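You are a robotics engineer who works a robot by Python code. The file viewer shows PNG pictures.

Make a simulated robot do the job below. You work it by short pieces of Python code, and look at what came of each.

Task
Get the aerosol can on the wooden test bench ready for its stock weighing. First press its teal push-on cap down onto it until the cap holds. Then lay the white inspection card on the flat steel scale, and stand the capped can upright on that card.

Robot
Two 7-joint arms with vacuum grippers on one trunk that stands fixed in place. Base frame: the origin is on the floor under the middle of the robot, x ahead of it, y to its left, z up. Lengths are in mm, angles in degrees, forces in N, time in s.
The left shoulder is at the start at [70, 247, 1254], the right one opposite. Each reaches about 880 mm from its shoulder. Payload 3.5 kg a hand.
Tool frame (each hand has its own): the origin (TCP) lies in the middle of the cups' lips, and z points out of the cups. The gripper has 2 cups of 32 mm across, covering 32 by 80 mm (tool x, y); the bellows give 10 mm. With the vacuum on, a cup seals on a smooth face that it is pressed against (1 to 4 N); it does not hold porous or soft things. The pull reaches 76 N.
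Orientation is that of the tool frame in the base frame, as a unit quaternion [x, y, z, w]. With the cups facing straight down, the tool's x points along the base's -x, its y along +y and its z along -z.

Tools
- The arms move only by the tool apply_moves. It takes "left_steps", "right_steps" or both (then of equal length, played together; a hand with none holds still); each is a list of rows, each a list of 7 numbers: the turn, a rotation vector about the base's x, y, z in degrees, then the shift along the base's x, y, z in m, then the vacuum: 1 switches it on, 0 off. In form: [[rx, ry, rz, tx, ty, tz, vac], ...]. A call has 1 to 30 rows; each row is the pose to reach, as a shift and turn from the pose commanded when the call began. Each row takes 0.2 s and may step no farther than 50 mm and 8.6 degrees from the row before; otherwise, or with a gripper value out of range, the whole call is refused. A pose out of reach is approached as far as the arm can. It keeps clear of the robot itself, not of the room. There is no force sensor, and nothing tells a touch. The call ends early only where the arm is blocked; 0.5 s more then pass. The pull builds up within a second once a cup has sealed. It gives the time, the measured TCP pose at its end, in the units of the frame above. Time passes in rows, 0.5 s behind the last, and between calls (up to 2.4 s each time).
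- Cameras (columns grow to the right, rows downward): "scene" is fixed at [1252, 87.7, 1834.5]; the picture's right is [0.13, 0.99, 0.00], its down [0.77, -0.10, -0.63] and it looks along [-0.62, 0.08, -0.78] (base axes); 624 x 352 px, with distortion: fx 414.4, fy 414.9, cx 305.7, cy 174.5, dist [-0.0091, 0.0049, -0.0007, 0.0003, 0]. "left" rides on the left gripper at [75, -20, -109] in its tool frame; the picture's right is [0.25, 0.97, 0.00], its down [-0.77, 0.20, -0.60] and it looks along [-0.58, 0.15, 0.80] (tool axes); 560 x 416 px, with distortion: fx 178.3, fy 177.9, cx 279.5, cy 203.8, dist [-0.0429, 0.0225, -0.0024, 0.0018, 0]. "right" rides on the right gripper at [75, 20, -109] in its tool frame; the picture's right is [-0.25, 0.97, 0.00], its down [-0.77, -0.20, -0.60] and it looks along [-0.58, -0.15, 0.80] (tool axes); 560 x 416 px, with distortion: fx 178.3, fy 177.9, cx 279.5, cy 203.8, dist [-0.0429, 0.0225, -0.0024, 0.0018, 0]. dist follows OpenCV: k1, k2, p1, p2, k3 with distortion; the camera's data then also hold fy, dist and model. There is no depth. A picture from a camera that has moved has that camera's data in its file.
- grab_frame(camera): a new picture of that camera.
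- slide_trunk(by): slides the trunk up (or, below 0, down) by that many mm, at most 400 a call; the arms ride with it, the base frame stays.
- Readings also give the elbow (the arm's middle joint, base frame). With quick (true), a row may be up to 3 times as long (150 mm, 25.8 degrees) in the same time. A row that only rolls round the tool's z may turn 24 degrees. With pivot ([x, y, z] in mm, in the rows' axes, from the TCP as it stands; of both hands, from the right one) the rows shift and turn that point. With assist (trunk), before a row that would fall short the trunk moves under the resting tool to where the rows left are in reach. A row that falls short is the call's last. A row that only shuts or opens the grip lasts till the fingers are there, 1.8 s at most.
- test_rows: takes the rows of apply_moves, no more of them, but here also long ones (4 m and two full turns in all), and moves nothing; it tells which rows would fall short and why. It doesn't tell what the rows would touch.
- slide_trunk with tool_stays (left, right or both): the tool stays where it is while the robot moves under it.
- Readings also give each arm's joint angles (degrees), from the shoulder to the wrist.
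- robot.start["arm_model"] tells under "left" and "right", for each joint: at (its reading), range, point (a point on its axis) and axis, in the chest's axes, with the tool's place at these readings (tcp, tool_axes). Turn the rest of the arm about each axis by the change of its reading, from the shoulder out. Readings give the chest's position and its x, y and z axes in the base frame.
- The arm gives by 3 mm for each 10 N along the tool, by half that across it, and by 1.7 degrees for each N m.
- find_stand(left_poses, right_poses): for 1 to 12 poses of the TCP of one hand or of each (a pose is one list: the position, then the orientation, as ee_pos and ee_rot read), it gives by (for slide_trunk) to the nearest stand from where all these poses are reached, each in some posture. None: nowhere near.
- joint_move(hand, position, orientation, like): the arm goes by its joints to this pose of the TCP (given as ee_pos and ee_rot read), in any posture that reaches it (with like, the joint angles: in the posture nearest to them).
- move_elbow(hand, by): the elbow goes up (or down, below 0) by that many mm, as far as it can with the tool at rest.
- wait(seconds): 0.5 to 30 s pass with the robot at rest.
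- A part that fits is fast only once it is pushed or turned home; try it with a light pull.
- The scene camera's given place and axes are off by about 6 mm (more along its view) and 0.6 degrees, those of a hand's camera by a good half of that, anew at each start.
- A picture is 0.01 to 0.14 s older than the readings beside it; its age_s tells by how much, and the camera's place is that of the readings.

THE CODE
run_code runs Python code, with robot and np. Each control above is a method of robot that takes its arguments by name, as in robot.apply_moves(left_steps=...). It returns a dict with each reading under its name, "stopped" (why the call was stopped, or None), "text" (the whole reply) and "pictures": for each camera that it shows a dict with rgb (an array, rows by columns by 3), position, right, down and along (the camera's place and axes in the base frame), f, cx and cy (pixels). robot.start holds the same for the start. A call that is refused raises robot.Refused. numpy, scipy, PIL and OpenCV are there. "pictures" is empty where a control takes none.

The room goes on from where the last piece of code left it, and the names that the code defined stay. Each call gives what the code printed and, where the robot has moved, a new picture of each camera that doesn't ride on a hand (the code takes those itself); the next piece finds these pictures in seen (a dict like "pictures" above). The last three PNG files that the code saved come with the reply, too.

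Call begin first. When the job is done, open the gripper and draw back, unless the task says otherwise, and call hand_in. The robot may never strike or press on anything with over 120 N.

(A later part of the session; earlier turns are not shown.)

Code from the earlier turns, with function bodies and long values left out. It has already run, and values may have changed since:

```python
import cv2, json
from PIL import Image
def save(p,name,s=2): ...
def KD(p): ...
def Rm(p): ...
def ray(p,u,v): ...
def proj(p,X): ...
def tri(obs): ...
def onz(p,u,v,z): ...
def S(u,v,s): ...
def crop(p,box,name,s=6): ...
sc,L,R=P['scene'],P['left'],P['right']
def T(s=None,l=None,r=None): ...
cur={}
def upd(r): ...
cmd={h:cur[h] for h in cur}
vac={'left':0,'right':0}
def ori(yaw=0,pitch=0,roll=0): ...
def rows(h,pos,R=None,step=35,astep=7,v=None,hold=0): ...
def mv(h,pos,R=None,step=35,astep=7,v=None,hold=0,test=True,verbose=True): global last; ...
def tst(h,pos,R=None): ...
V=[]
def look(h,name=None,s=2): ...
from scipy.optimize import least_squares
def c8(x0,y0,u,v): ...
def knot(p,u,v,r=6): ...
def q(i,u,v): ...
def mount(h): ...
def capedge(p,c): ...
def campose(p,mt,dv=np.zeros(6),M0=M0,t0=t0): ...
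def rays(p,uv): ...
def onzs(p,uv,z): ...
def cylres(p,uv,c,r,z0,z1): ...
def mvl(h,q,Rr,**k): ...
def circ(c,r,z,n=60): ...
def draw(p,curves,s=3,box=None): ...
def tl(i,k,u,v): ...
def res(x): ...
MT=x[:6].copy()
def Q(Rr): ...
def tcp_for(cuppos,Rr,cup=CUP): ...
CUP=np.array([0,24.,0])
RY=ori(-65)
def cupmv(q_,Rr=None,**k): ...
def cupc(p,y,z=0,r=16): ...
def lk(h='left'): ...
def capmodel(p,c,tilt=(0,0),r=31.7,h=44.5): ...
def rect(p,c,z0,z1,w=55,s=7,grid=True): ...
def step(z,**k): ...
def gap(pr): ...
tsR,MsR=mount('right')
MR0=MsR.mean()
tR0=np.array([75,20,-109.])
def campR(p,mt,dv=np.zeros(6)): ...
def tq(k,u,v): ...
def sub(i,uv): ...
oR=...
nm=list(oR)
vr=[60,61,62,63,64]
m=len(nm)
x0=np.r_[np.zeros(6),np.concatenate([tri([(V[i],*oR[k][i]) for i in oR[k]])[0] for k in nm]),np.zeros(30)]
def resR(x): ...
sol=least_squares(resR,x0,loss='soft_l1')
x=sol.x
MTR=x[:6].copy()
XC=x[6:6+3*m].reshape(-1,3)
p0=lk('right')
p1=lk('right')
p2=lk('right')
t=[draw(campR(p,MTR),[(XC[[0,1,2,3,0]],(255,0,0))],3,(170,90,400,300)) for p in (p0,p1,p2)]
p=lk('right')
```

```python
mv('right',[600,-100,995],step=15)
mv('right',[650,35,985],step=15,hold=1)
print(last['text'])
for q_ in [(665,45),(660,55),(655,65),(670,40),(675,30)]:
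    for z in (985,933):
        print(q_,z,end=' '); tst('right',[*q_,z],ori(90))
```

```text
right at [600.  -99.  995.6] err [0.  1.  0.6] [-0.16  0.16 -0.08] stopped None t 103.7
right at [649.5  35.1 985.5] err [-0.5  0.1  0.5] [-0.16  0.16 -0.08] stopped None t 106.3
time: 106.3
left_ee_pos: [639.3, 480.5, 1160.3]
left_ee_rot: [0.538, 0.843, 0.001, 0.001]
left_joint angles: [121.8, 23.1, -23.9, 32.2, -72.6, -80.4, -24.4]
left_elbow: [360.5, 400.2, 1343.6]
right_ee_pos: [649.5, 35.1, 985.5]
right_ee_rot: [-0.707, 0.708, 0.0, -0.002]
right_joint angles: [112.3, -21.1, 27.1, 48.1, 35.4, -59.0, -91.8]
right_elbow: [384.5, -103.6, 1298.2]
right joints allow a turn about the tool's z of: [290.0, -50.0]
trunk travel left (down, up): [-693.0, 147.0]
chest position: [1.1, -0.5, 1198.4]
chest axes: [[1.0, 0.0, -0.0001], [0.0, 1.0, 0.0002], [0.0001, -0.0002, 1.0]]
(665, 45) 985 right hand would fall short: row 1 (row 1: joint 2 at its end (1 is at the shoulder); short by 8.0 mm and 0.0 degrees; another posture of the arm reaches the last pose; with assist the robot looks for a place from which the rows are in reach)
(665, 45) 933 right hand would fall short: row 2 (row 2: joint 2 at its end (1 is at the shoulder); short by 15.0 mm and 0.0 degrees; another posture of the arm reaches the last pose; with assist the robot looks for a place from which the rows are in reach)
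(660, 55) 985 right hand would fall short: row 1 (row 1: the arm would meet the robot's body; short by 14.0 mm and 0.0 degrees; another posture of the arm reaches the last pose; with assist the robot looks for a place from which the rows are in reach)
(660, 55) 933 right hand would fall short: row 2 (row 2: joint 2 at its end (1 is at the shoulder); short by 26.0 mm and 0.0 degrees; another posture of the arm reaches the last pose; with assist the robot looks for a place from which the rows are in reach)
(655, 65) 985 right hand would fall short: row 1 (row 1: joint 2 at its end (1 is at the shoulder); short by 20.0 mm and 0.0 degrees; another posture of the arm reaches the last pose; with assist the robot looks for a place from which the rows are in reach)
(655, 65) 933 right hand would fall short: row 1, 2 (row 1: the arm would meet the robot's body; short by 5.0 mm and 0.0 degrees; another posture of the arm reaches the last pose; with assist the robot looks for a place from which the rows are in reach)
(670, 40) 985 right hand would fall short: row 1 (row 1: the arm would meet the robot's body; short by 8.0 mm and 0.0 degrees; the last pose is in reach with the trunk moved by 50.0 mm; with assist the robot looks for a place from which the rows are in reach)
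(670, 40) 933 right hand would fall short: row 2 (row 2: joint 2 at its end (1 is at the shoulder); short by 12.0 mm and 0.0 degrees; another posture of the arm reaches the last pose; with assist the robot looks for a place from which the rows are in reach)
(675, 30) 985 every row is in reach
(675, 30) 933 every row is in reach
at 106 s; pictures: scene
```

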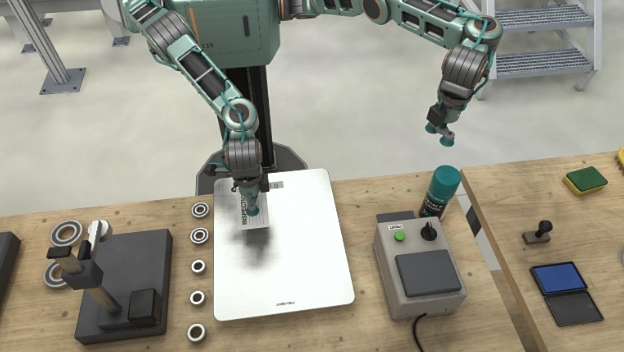

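```python
r=robot.move_elbow(hand='right',by=-45); upd(r); print(r['text'])
for q_ in [(665,45),(660,55),(655,65),(650,80),(665,65),(670,55)]:
    for z in (985,933):
        print(q_,z,end=' '); tst('right',[*q_,z],ori(90))
```

```text
time: 107.1
left_ee_pos: [639.5, 481.2, 1160.0]
left_ee_rot: [0.538, 0.843, 0.0, 0.002]
left_joint angles: [121.9, 23.2, -23.8, 32.2, -72.5, -80.5, -24.5]
left_elbow: [360.5, 400.2, 1343.6]
right_ee_pos: [651.4, 35.1, 985.8]
right_ee_rot: [-0.707, 0.708, 0.001, -0.001]
right_joint angles: [106.7, -22.5, 34.6, 36.3, 57.5, -57.5, -111.4]
right_elbow: [387.3, -92.8, 1267.8]
trunk travel left (down, up): [-693.0, 147.0]
chest position: [1.4, 0.2, 1198.2]
chest axes: [[1.0, 0.0, -0.0003], [0.0, 1.0, -0.0005], [0.0003, 0.0005, 1.0]]
(665, 45) 985 right hand would fall short: row 1 (row 1: the arm would meet the robot's body; short by 10.0 mm and 0.0 degrees; another posture of the arm reaches the last pose; with assist the robot looks for a place from which the rows are in reach)
(665, 45) 933 right hand would fall short: row 2 (row 2: joint 2 at its end (1 is at the shoulder); short by 15.0 mm and 0.0 degrees; another posture of the arm reaches the last pose; with assist the robot looks for a place from which the rows are in reach)
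(660, 55) 985 right hand would fall short: row 1 (row 1: the arm would meet the robot's body; short by 15.0 mm and 0.0 degrees; another posture of the arm reaches the last pose; with assist the robot looks for a place from which the rows are in reach)
(660, 55) 933 right hand would fall short: row 2 (row 2: joint 2 at its end (1 is at the shoulder); short by 26.0 mm and 0.0 degrees; another posture of the arm reaches the last pose; with assist the robot looks for a place from which the rows are in reach)
(655, 65) 985 right hand would fall short: row 1 (row 1: the arm would meet the robot's body; short by 23.0 mm and 0.0 degrees; another posture of the arm reaches the last pose; with assist the robot looks for a place from which the rows are in reach)
(655, 65) 933 right hand would fall short: row 1, 2 (row 1: the arm would meet the robot's body; short by 5.0 mm and 0.0 degrees; another posture of the arm reaches the last pose; with assist the robot looks for a place from which the rows are in reach)
(650, 80) 985 right hand would fall short: row 1, 2 (row 1: the arm would meet the robot's body; short by 14.0 mm and 0.0 degrees; no clear posture reaches the last pose from here; it does with the tool turned by [0.0, -15.0, 0.0] degrees about the base axes; with assist the robot looks for a place from which the rows are in reach)
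(650, 80) 933 right hand would fall short: row 1, 2 (row 1: the arm would meet the robot's body; short by 14.0 mm and 0.0 degrees; no clear posture reaches the last pose from here; it does with the tool turned by [0.0, -15.0, 0.0] degrees about the base axes; with assist the robot looks for a place from which the rows are in reach)
(665, 65) 985 right hand would fall short: row 1 (row 1: the arm would meet the robot's body; short by 27.0 mm and 0.0 degrees; another posture of the arm reaches the last pose; with assist the robot looks for a place from which the rows are in reach)
(665, 65) 933 right hand would fall short: row 1, 2 (row 1: joint 2 at its end (1 is at the shoulder); short by 10.0 mm and 0.0 degrees; another posture of the arm reaches the last pose; with assist the robot looks for a place from which the rows are in reach)
(670, 55) 985 right hand would fall short: row 1 (row 1: the arm would meet the robot's body; short by 21.0 mm and 0.0 degrees; another posture of the arm reaches the last pose; with assist the robot looks for a place from which the rows are in reach)
(670, 55) 933 right hand would fall short: row 1, 2 (row 1: the arm would meet the robot's body; short by 5.0 mm and 0.0 degrees; another posture of the arm reaches the last pose; with assist the robot looks for a place from which the rows are in reach)
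at 107 s; pictures: scene
```

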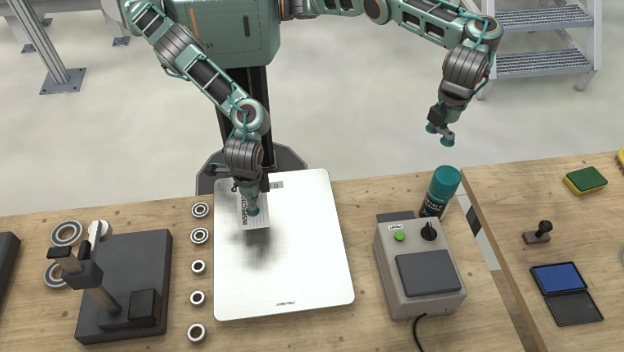

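```python
r=robot.move_elbow(hand='right',by=25); upd(r)
tst('right',[658,32,932],ori(90))
mv('right',[658,32,945],step=10,hold=1)
mv('right',[658,32,933],step=3,hold=2)
p0=lk('right')
mv('right',[658,32,933],v=0,hold=5)
mv('right',[658,32,955],step=3,hold=1)
p1=lk('right')
mv('right',[645,25,1030],step=15,hold=1)
p2=lk('right')
Image.fromarray(np.hstack([p0['rgb'],p1['rgb'],p2['rgb']])).save('a.png')
```

```text
every row is in reach
right at [657.5  30.5 945.1] err [-0.5 -1.5  0.1] [-0.16  0.16 -0.08] stopped None t 109.2
right at [657.1  33.  940.1] err [-0.9  1.   7.1] [-0. -0.  0.] stopped None t 110.5
view 69 right
right at [657.4  31.9 935.5] err [-0.6 -0.1  2.5] [-0.08 -0.08  0.  ] stopped None t 112.6
right at [657.8  33.2 956. ] err [-0.2  1.2  1. ] [-0. -0.  0.] stopped None t 114.9
view 70 right
right at [ 645.6   25.2 1031.1] err [0.6 0.2 1.1] [-0. -0.  0.] stopped None t 116.7
view 71 right
at 117 s; pictures: scene, a.png
```

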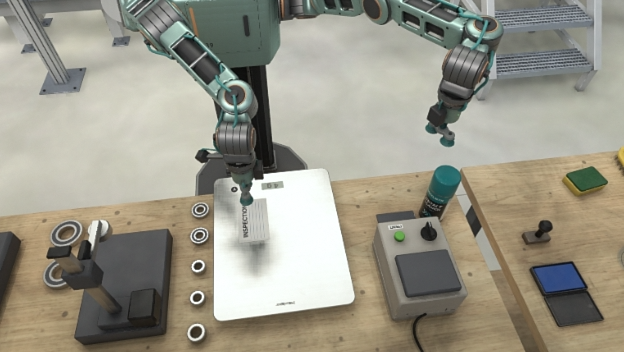

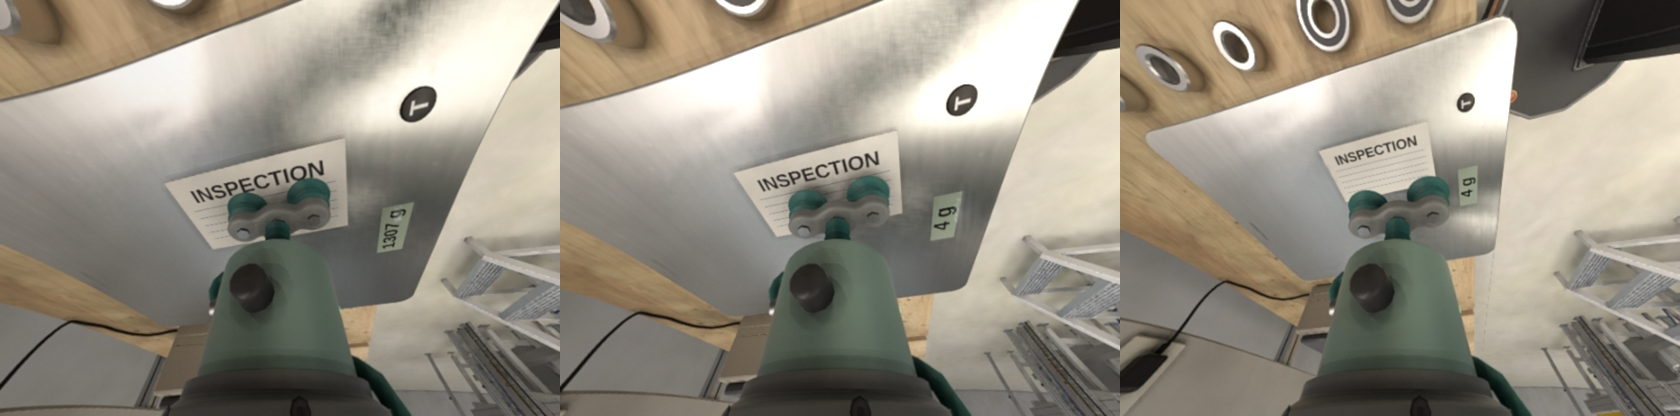

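```python
pa=mvl('right',[660,25,1060],ori(40))
pb=mvl('right',[640,-10,1060],ori(0))
pc=mvl('right',[570,-120,1050],ori(50,-55))
Image.fromarray(np.vstack([np.hstack([pa['rgb'],pb['rgb']]),np.hstack([pc['rgb'],V[71]['rgb']])])).resize((1680,1248),Image.LANCZOS).save('a.png')
```

```text
right at [ 660.1   26.9 1059.2] err [ 0.1  1.9 -0.8] [-0.12  0.32 -0.12] stopped None t 119.8
view 72 right
right at [ 639.9   -9.9 1062.3] err [-0.1  0.1  2.3] [ 0.11 -0.11  0.23] stopped None t 121.8
view 73 right
right at [ 569.4 -120.7 1050.1] err [-0.6 -0.7  0.1] [-0.26 -0.23  0.12] stopped None t 124.8
view 74 right
at 125 s; pictures: scene, a.png
```

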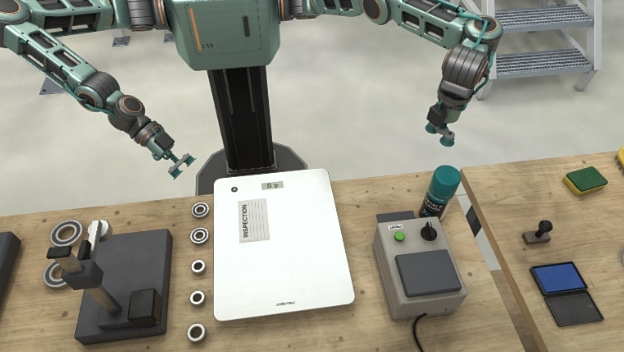

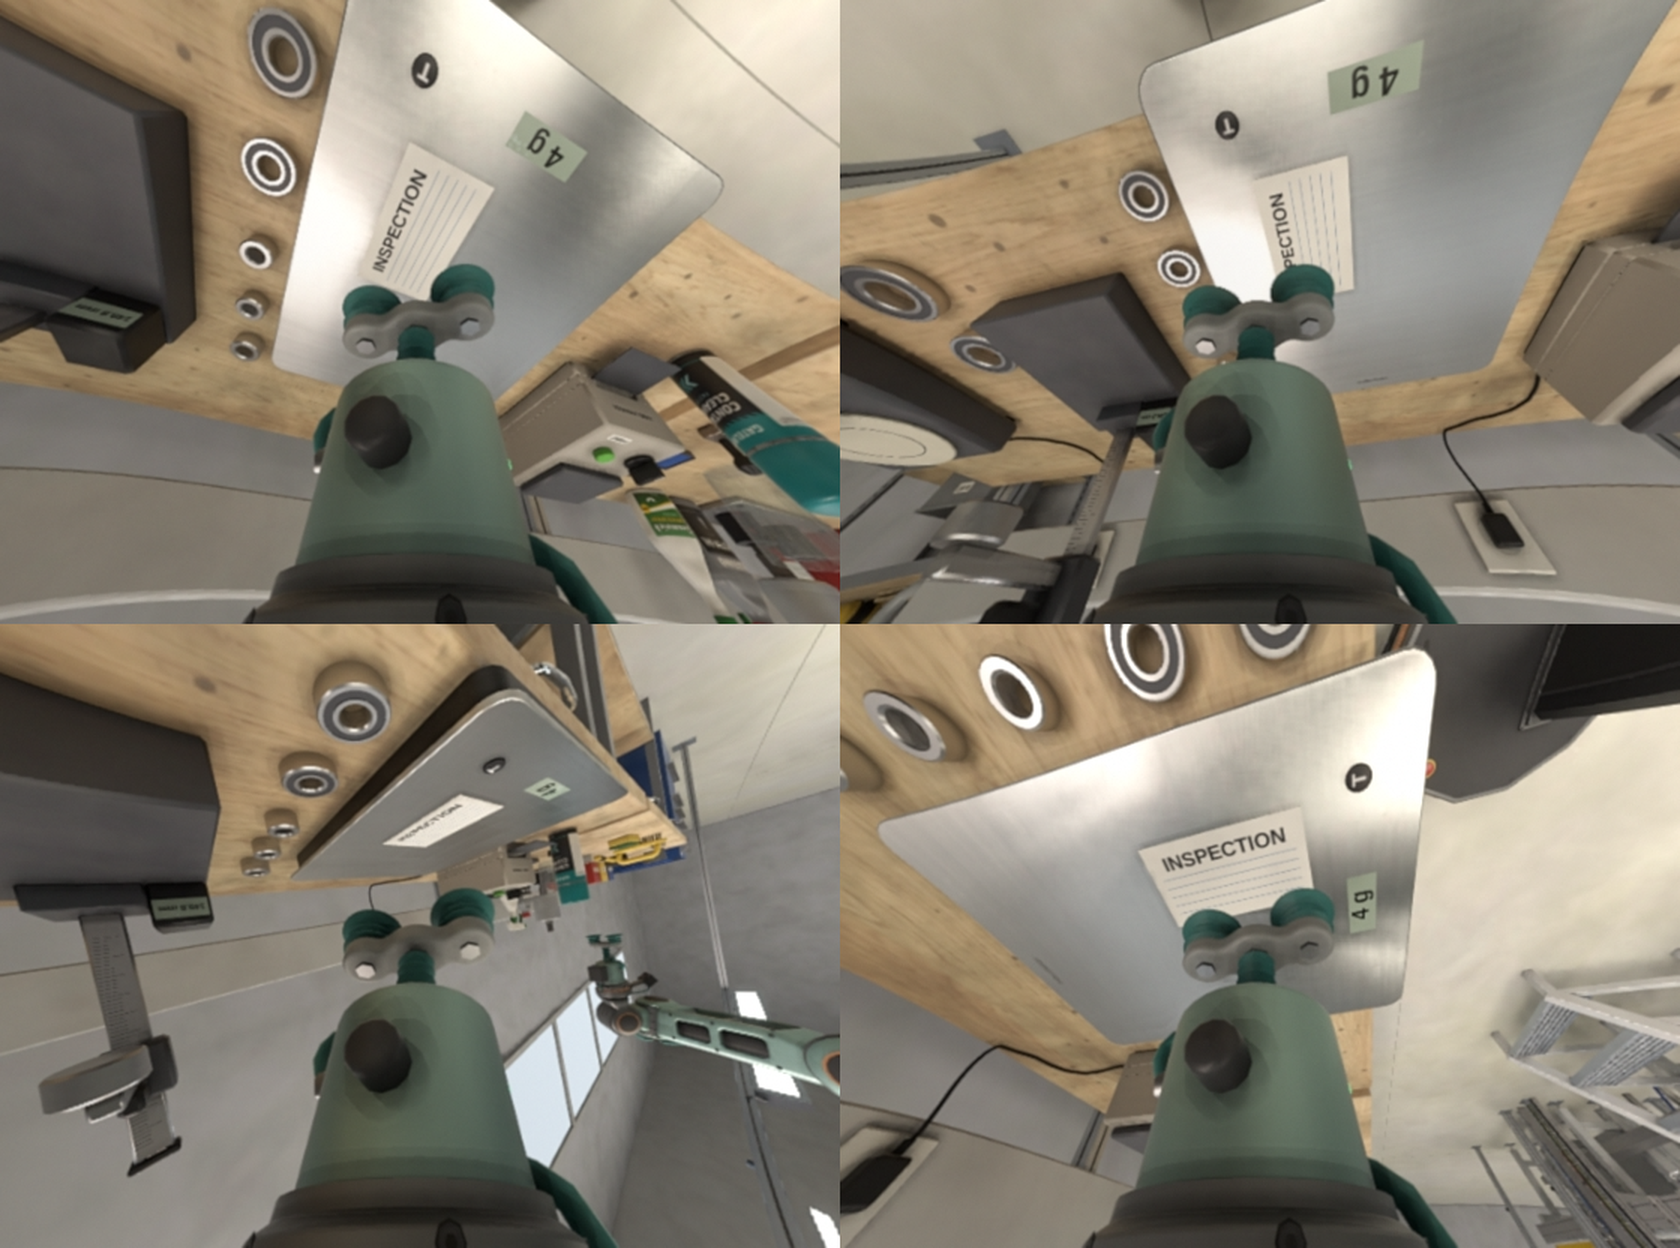

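```python
oc={'A':{72:tq(0,409,143),73:tq(1,1254,180),74:tq(2,462,795),71:tq(3,1300,807)},
    'B':{72:tq(0,494,188),73:tq(1,1348,156),74:tq(2,503,806)},
    'C':{73:tq(1,1353,290),74:tq(2,425,848)},
    'D':{72:tq(0,358,278),74:tq(2,383,845),71:tq(3,1138,849)}}
CC=[]
for k in oc:
    X,e=tri([(campR(V[i],MTR),*oc[k][i]) for i in oc[k]]); print(k,X,e); CC.append(X)
CC=np.array(CC); print(CC.mean(0))
for yaw in (-65,-90,-110):
    Rr=ori(yaw)
    print(yaw,robot.find_stand(left_poses=[list(map(float,tcp_for([670,32,z],Rr,CUP)))+Q(Rr) for z in (1110,1170)])['text'])
    tst('left',tcp_for([670,32,1112],Rr,CUP),Rr)
cupmv([690.5,506.4,1130],RY,step=15,hold=2)
p=lk()
C=campose(p,MT)
Image.fromarray(np.hstack([draw(C,[],5,(243,85,380,241)),cv2.resize(V[57]['rgb'][85:241,243:380],None,fx=5,fy=5,interpolation=cv2.INTER_CUBIC)])).save('a.png')
```

```text
A [606.9  -4.3 943.7] [2.2, 0.9, 1.4, 0.6]
B [607.8  69.  942.9] [0.5, 0.2, 0.7]
C [730.5  66.2 945.7] [0.1, 0.1]
D [731.6  -5.  943.6] [2.9, 0.0, 2.9]
[669.2   31.48 943.98]
-65 by: 100.0
every row is in reach
-90 by: 100.0
every row is in reach
-110 by: 100.0
every row is in reach
left at [ 670.3  497.7 1129.8] err [ 1.6  1.4 -0.2] [ 0.04 -0.16 -0.09] stopped None t 126.4
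view 75 left
at 126 s; pictures: scene, a.png
```

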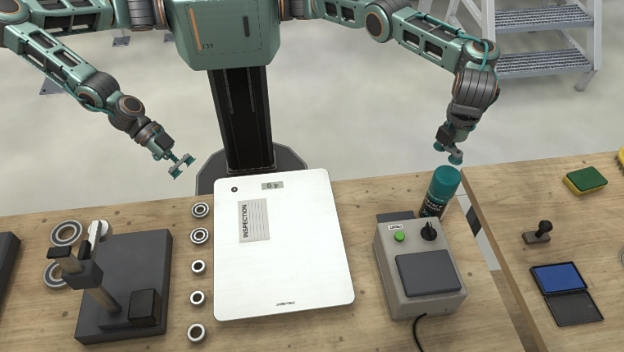

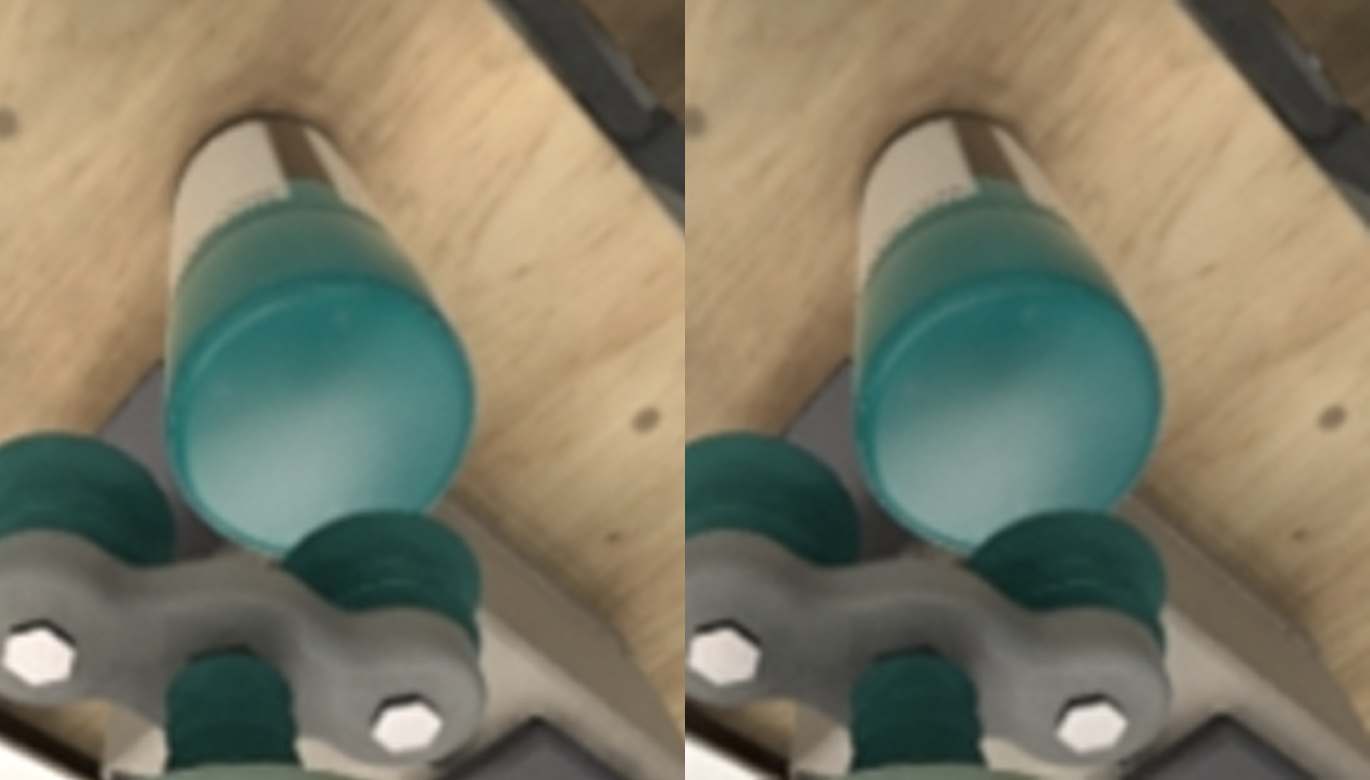

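```python
cupmv([690.3,506.0,1085],step=10)
cupmv([690.3,506.0,1073],step=3,hold=1)
cupmv([690.3,506.0,1073],v=1,hold=6)
cupmv([690.3,506.0,1088],step=2,hold=2)
p0=lk()
tst('left',tcp_for([680,503,1172],RY,CUP),RY)
save(p0,'a.png',2)
```

```text
left at [ 667.9  495.5 1086.3] err [-0.6 -0.4  1.3] [ 0.04 -0.16 -0.09] stopped None t 127.8
left at [ 669.1  498.5 1073.3] err [0.6 2.6 0.3] [ 0.04 -0.16 -0.09] stopped None t 128.8
left at [ 669.5  498.9 1073.3] err [1.  3.  0.3] [ 0.34 -1.17 -0.25] stopped None t 131.5
left at [ 669.7  497.9 1090.1] err [1.2 2.  2.1] [ 0.13 -0.22 -0.09] stopped None t 133.6
view 76 left
every row is in reach
at 134 s; pictures: scene, a.png
```

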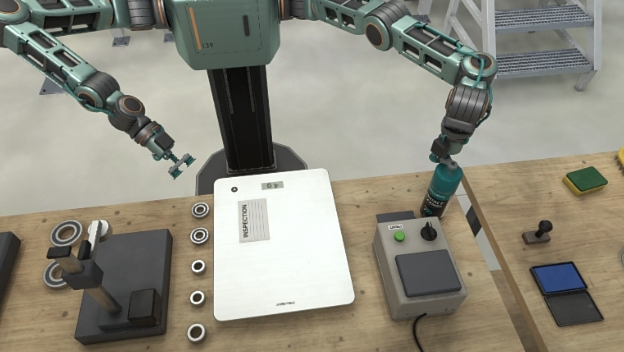

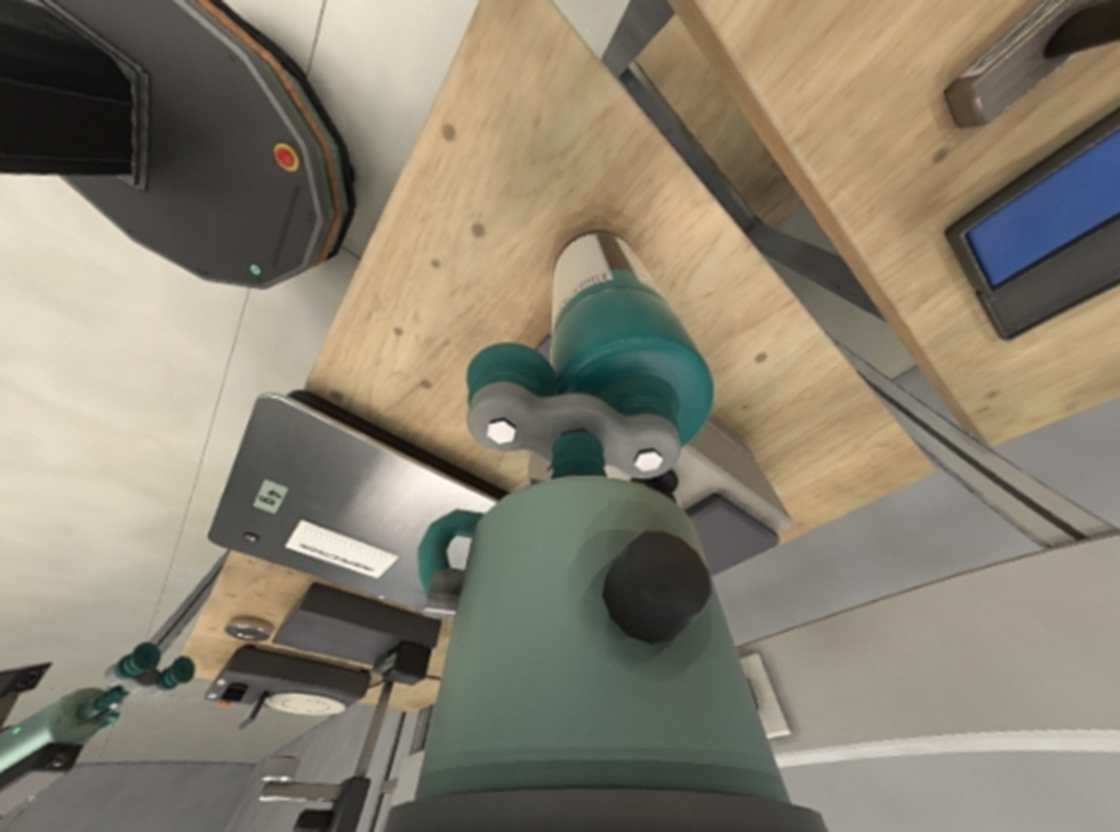

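```python
def smooth(q_,n=25,Rr=None):
    global last
    p0,R0=cmd['left']; Rr=R0 if Rr is None else Rr
    pos=tcp_for(q_,Rr,CUP); d=pos-p0; rv=(Rr*R0.inv()).as_rotvec(degrees=True)
    s=(1-np.cos(np.pi*np.arange(1,n+1)/n))/2
    rs=[list(map(float,[*(rv*a),*(d*a/1000),vac['left']])) for a in s]; rs+= [rs[-1]]
    t=robot.test_rows(left_steps=rs)['text']
    if 'every row is in reach' not in t: print('NOT OK',t); return False
    r=robot.apply_moves(left_steps=rs); last=r; cmd['left']=(pos,Rr); upd(r)
    print('left at',cur['left'][0],'err',(cur['left'][0]-pos).round(1),(cur['left'][1]*Rr.inv()).as_rotvec(degrees=True),r['stopped'],r['time'])
    return not r['stopped']
ok=smooth([680,503,1172],14) and smooth([645,470,1172],10) and smooth([645,270,1172],22)
p=lk(); save(p,'a.png',2)
```

```text
left at [ 659.3  494.6 1173.2] err [1.1 1.7 1.2] [ 0.1  -0.06 -0.09] None 137.1
left at [ 625.   460.6 1173.5] err [1.8 0.7 1.5] [ 0.25 -0.03 -0.09] None 140.2
left at [ 623.6  261.6 1173.4] err [0.4 1.7 1.4] [ 0.25 -0.03 -0.09] None 145.4
view 77 left
at 145 s; pictures: scene, a.png
```

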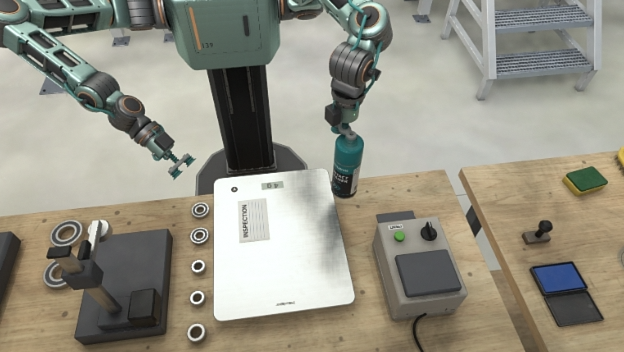

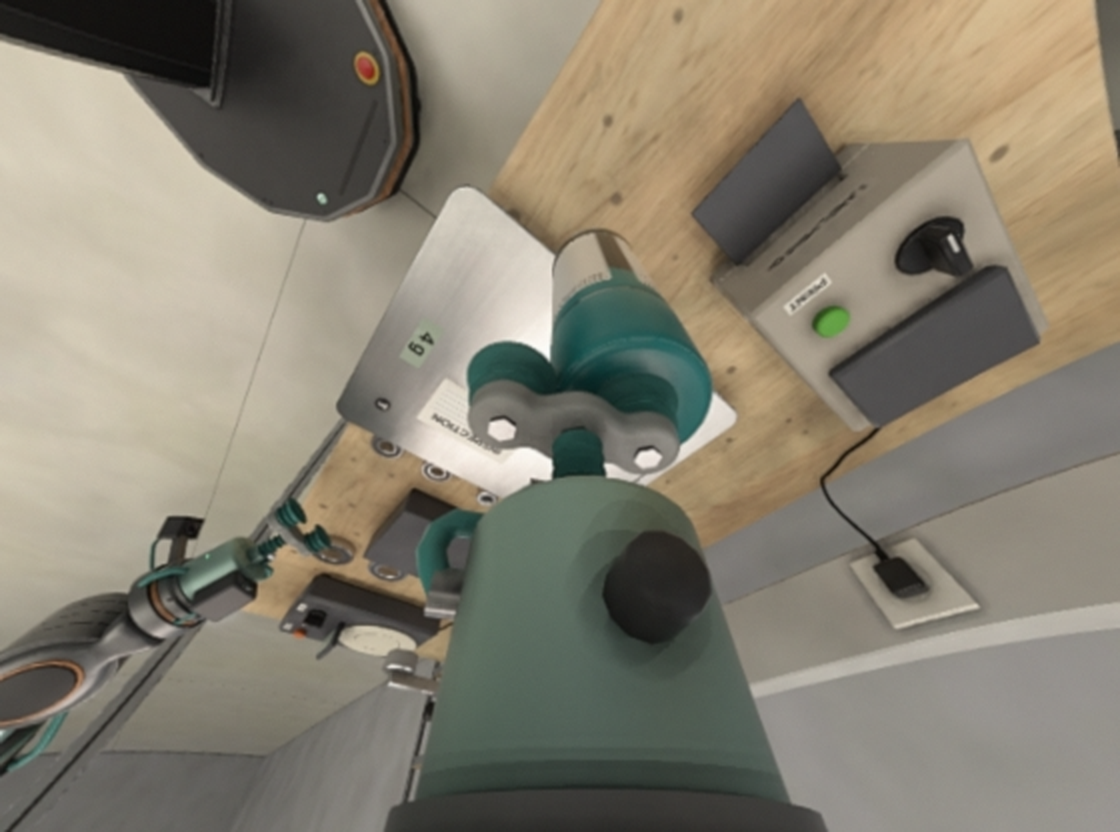

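```python
ok=smooth([660,80,1165],22) and smooth([668.3,30,1128],12)
pl=lk(); pr=lk('right')
C=campose(pl,MT); ZS=943.5
card=np.array([[607,-4.5,ZS],[607.5,69.5,ZS],[731.5,68.5,ZS],[731.5,-5,ZS],[607,-4.5,ZS]])
a=draw(C,[(card,(255,0,0)),(circ([669.3,31.5],31.7,ZS+12.5),(255,255,0))],6,(235,70,365,200))
b=draw(campR(pr,MTR),[(card,(255,0,0)),(circ([669.3,31.5],31.7,ZS+12.5),(255,255,0))],6,(245,85,385,215))
Image.fromarray(np.hstack([a,b])).save('a.png')
```

```text
left at [ 638.5   70.4 1165.7] err [0.3 0.5 0.7] [-0.22 -0.13 -0.09] None 150.1
left at [ 646.8   20.8 1129.7] err [0.3 0.9 1.7] [-0.22 -0.13 -0.09] None 153.1
view 78 left
view 79 right
at 153 s; pictures: scene, a.png
```

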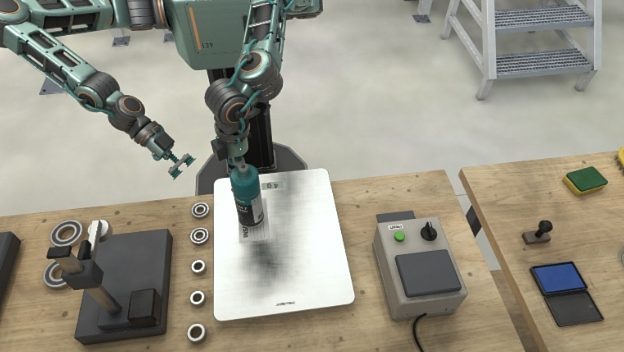

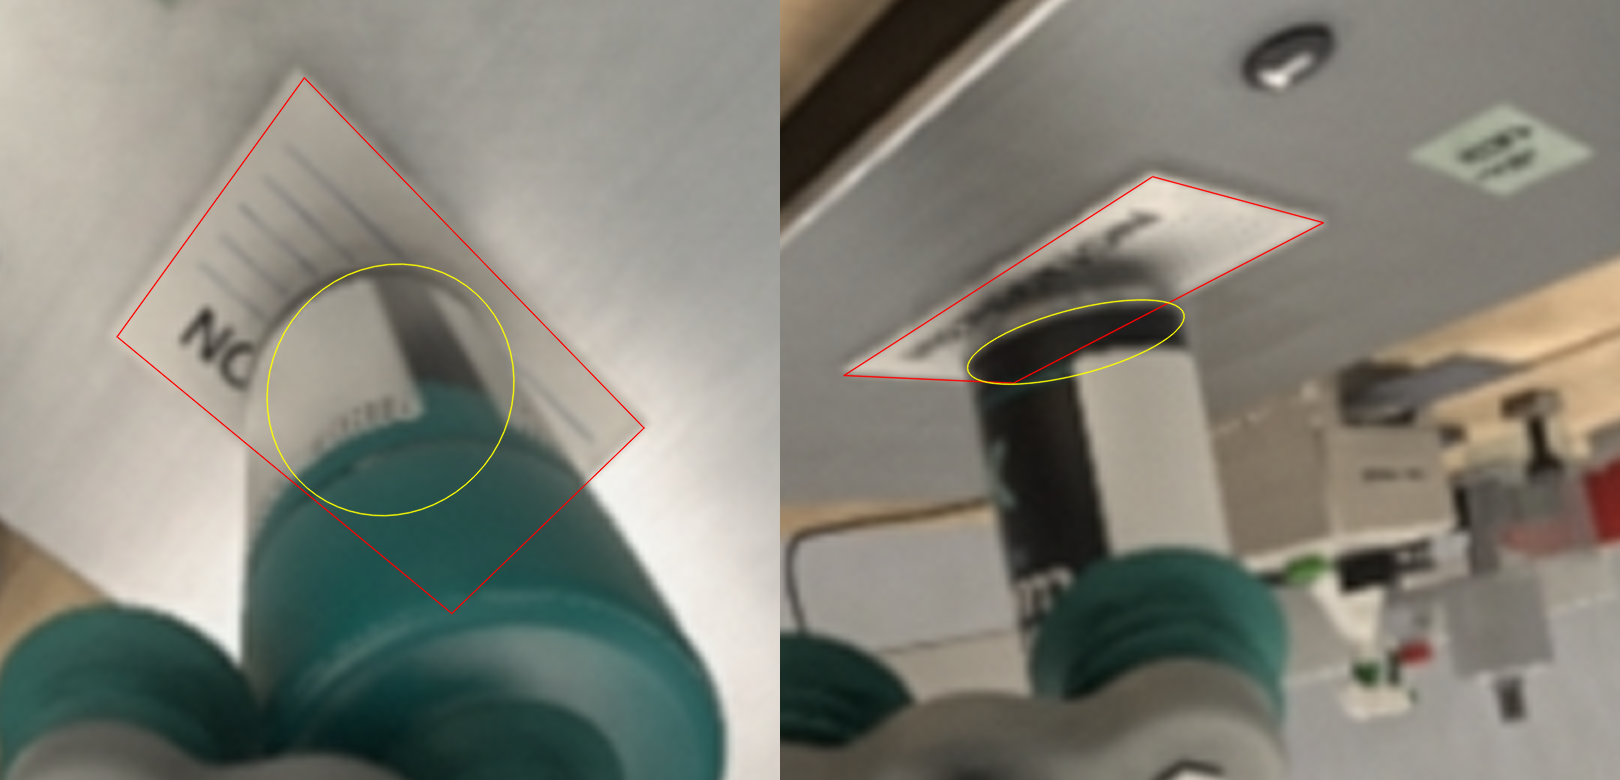

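```python
PX=[670.6,32.5]
def stp(z,**k):
    cupmv(PX+[z],**{**dict(step=1.5,hold=3),**k})
    pl=lk(); pr=lk('right'); C=campose(pl,MT)
    a=draw(C,[(card,(255,0,0)),(circ([669.3,31.5],31.7,ZS),(255,255,0))],3,(200,25,380,200))
    b=draw(campR(pr,MTR),[],3,(220,70,400,200))
    return np.vstack([a,b])
t=[stp(z) for z in (1121,1117,1114.5)]
Image.fromarray(np.hstack(t)).save('a.png')
```

```text
left at [ 650.4   22.6 1120.3] err [ 1.6  0.2 -0.7] [-0.22 -0.13 -0.09] stopped None t 155.0
view 80 left
view 81 right
left at [ 648.7   22.5 1119.7] err [-0.1  0.1  2.7] [-0.34 -0.32 -0.09] stopped None t 156.7
view 82 left
view 83 right
left at [ 648.5   22.8 1119.2] err [-0.3  0.4  4.7] [-0.25 -0.39 -0.09] stopped None t 158.3
view 84 left
view 85 right
at 158 s; pictures: scene, a.png
```

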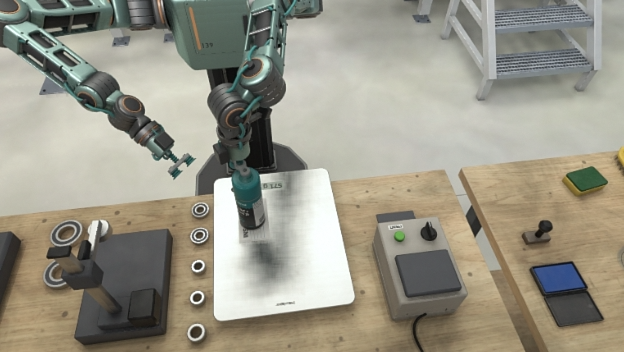

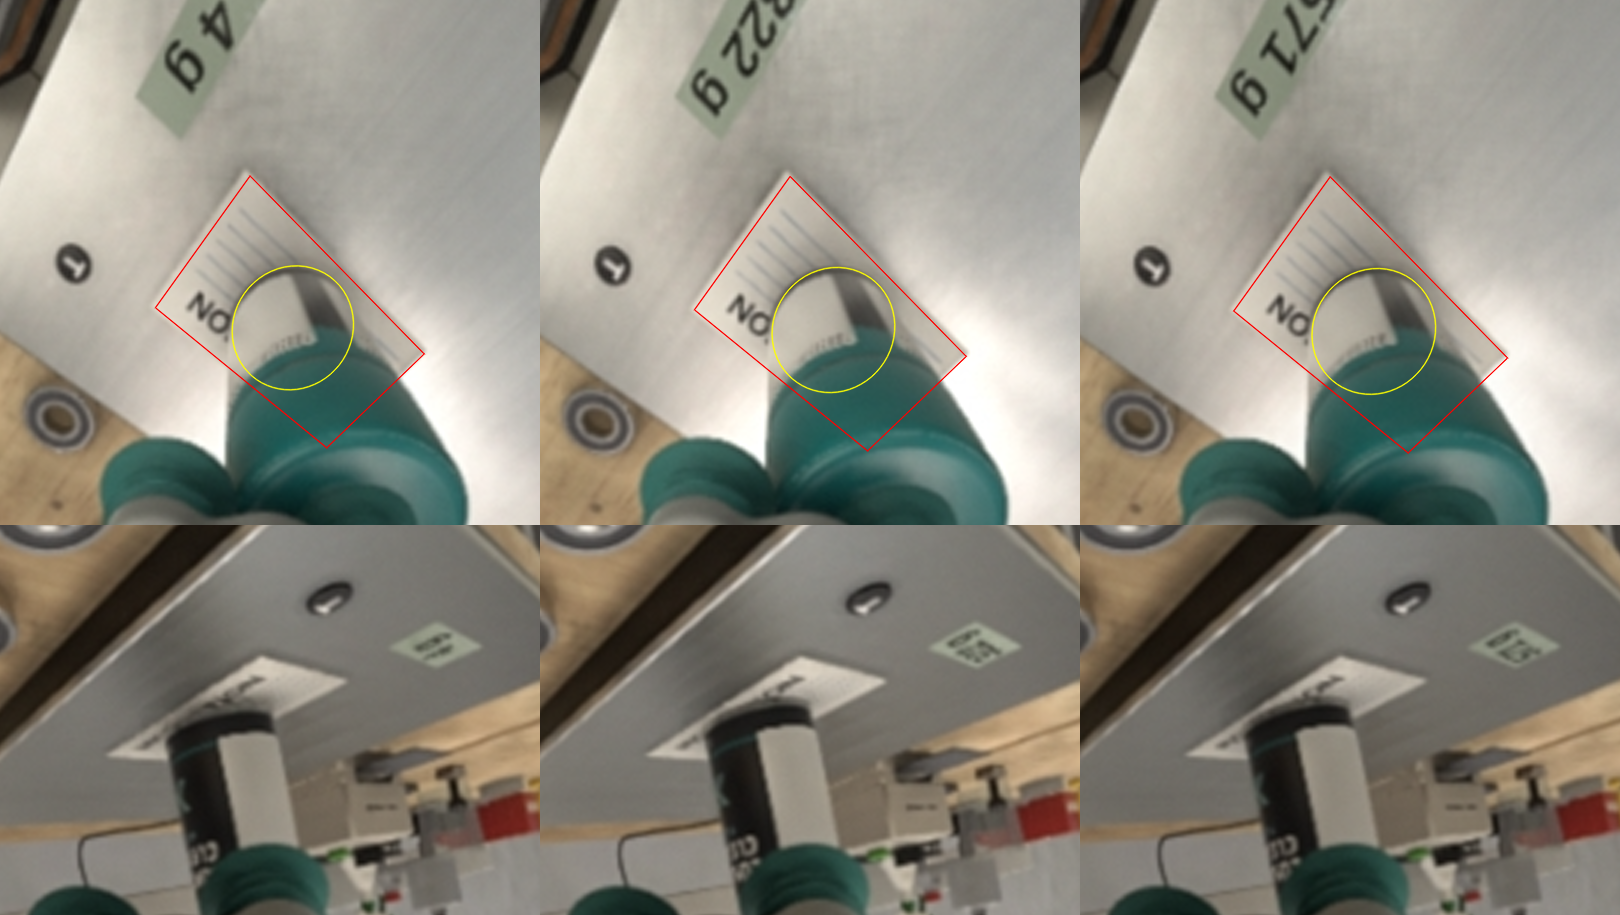

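```python
cupmv(PX+[1116.5],hold=1)
cupmv(PX+[1116.5],v=0,hold=6)
cupmv(PX+[1140],step=3,hold=1)
p1=lk()
cupmv([655,45,1200],step=15,hold=1)
p2=lk()
Image.fromarray(np.hstack([p1['rgb'],p2['rgb']])).resize((1680,624),Image.LANCZOS).save('a.png')
```

```text
left at [ 649.5   24.7 1118.6] err [0.7 2.3 2.1] [-0.22 -0.13 -0.09] stopped None t 159.2
left at [ 649.8   24.5 1119.3] err [1.  2.1 2.8] [-0.32 -0.07 -0.09] stopped None t 162.0
left at [ 649.8   24.6 1141.2] err [1.  2.2 1.2] [-0.22 -0.13 -0.09] stopped None t 164.3
view 86 left
left at [ 635.    36.9 1202.5] err [1.8 2.  2.5] [-0.32 -0.07 -0.09] stopped None t 165.9
view 87 left
at 166 s; pictures: scene, a.png
```

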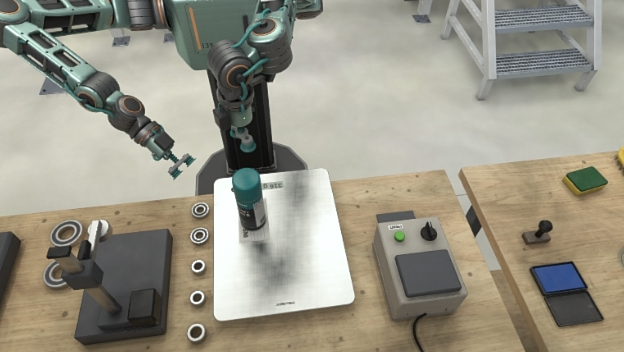

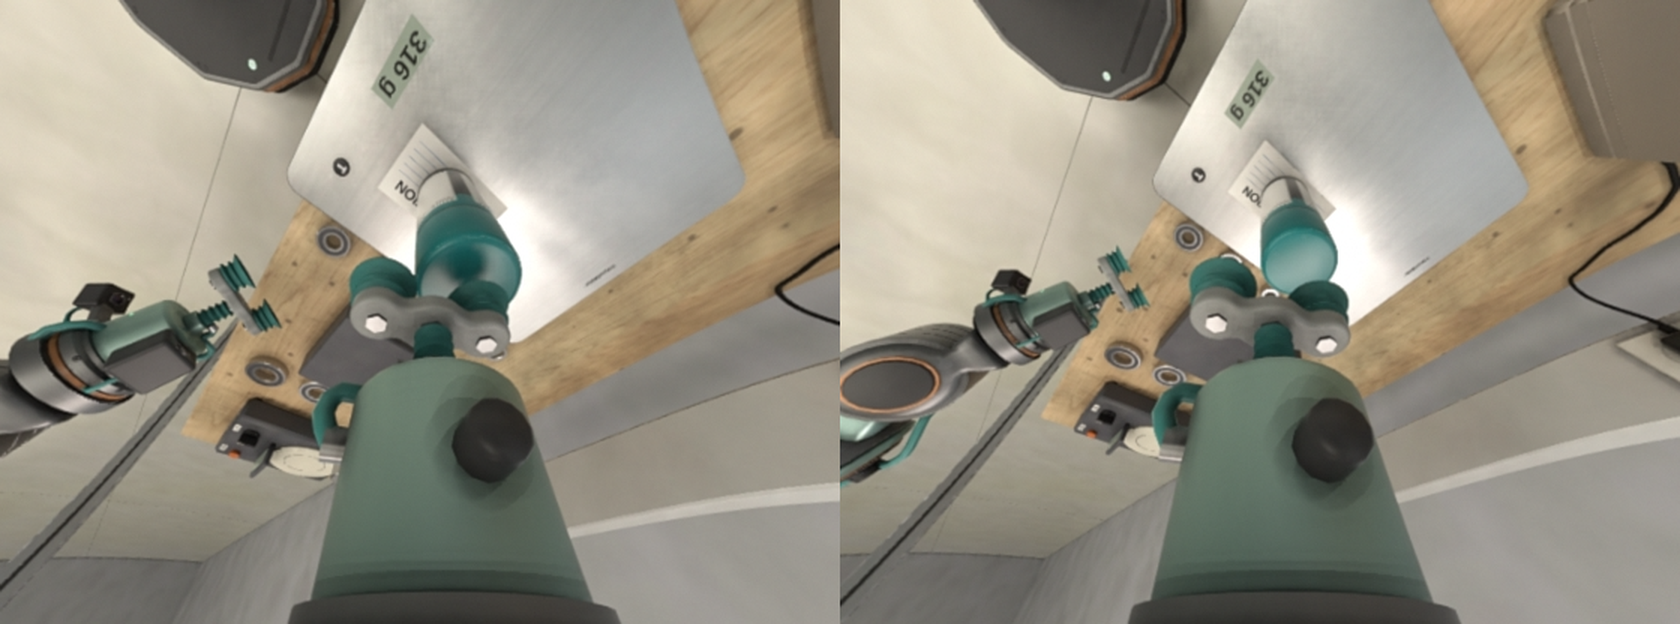

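```python
mvl('left',[500,340,1230],ori(-20))
Rr=ori(50,-72); cam=np.array([669-290*np.cos(np.radians(50)),31-290*np.sin(np.radians(50)),1085]); tp=cam-Rr.apply([75,20,-109])
pr=mvl('right',tp,Rr)
im,raw,e=rect(campR(pr,MTR),[669.3,31.5],925,1135,w=75,s=5)
Image.fromarray(im).save('a.png')
mvl('right',[470,-200,1220],ori(0))
r=robot.wait(seconds=3); print(r['text'])
s=robot.grab_frame(camera='scene')['pictures']['scene']
Image.fromarray(np.vstack([sc['rgb'][130:],s['rgb'][130:]])).resize((1560,1110),Image.LANCZOS).save('b.png')
```

```text
left at [ 498.4  342.2 1229.7] err [-1.6  2.2 -0.3] [-0.06 -0.34  0.19] stopped None t 169.2
view 88 left
right at [ 579.2 -106.3 1122.3] err [-0.2  0.5 -0.3] [-0.01 -0.15 -0.19] stopped None t 170.6
view 89 right
right at [ 470.3 -201.1 1220. ] err [ 0.3 -1.1  0. ] [-0.11 -0.11 -0.23] stopped None t 174.0
view 90 right
time: 177.0
left_ee_pos: [498.5, 342.0, 1229.6]
left_ee_rot: [0.173, 0.985, 0.0, 0.003]
left_joint angles: [157.8, -9.1, -34.8, 97.4, -44.3, -61.0, -9.8]
left_elbow: [229.6, 208.9, 1517.6]
right_ee_pos: [470.3, -201.0, 1220.0]
right_ee_rot: [0.002, 1.0, -0.001, 0.002]
right_joint angles: [156.2, 21.4, 43.8, 104.6, 62.4, -53.8, -18.8]
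right_elbow: [226.2, -360.7, 1501.7]
trunk travel left (down, up): [-695.0, 145.0]
chest position: [0.4, 1.4, 1198.4]
chest axes: [[1.0, 0.0, -0.0001], [0.0, 1.0, 0.0], [0.0001, 0.0, 1.0]]
at 177 s; pictures: scene, a.png, b.png
```

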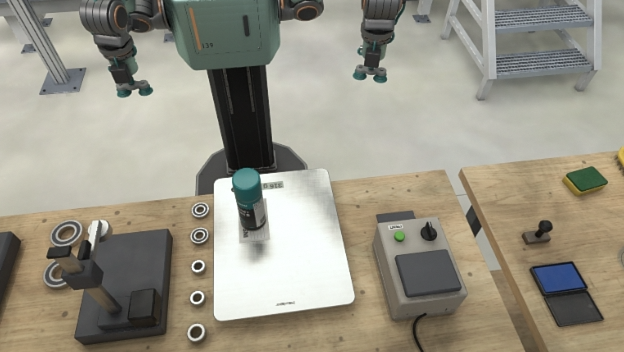

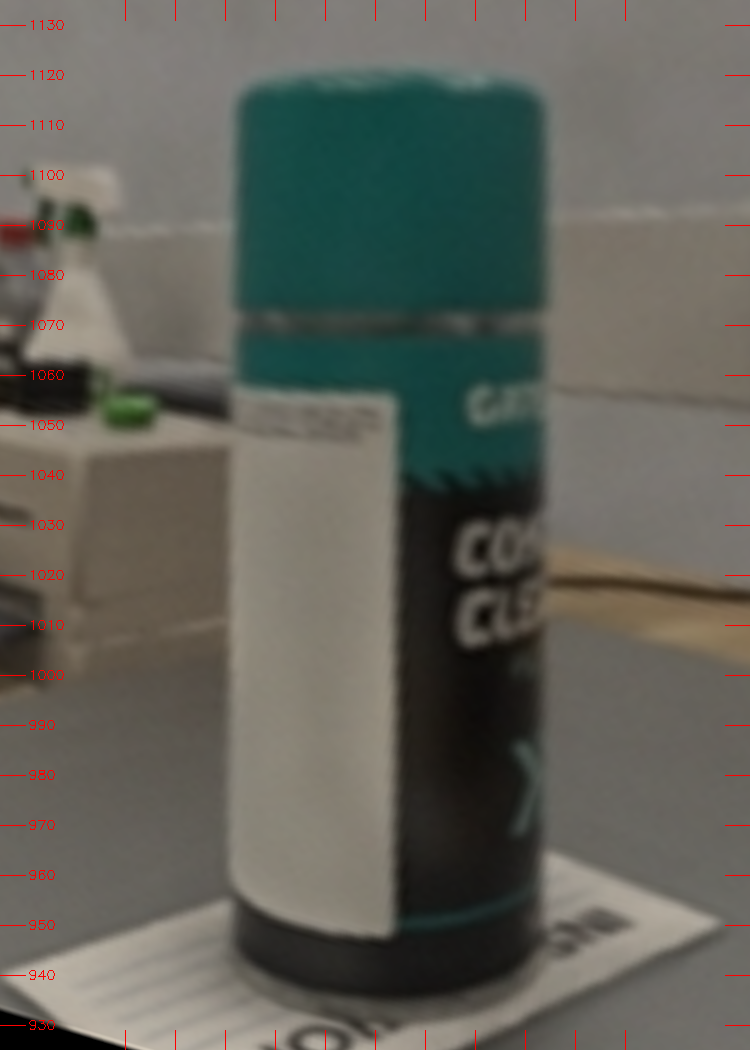

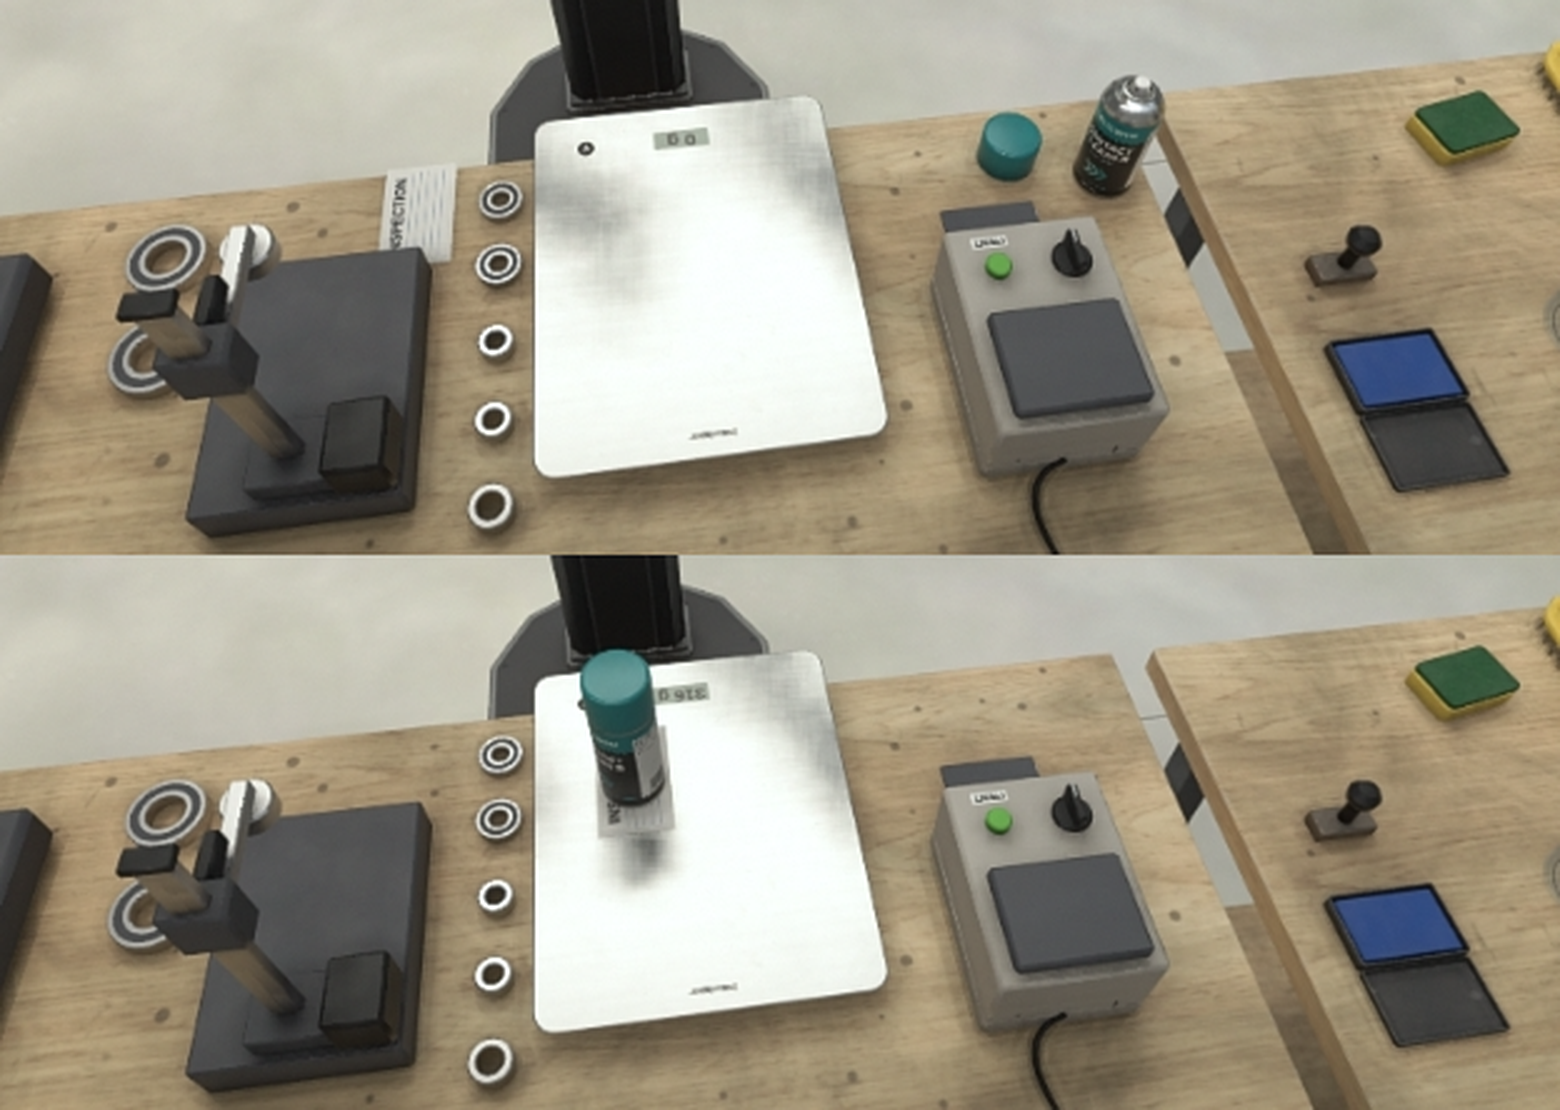

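Request:
hand_in()

```text
Handed in.
```

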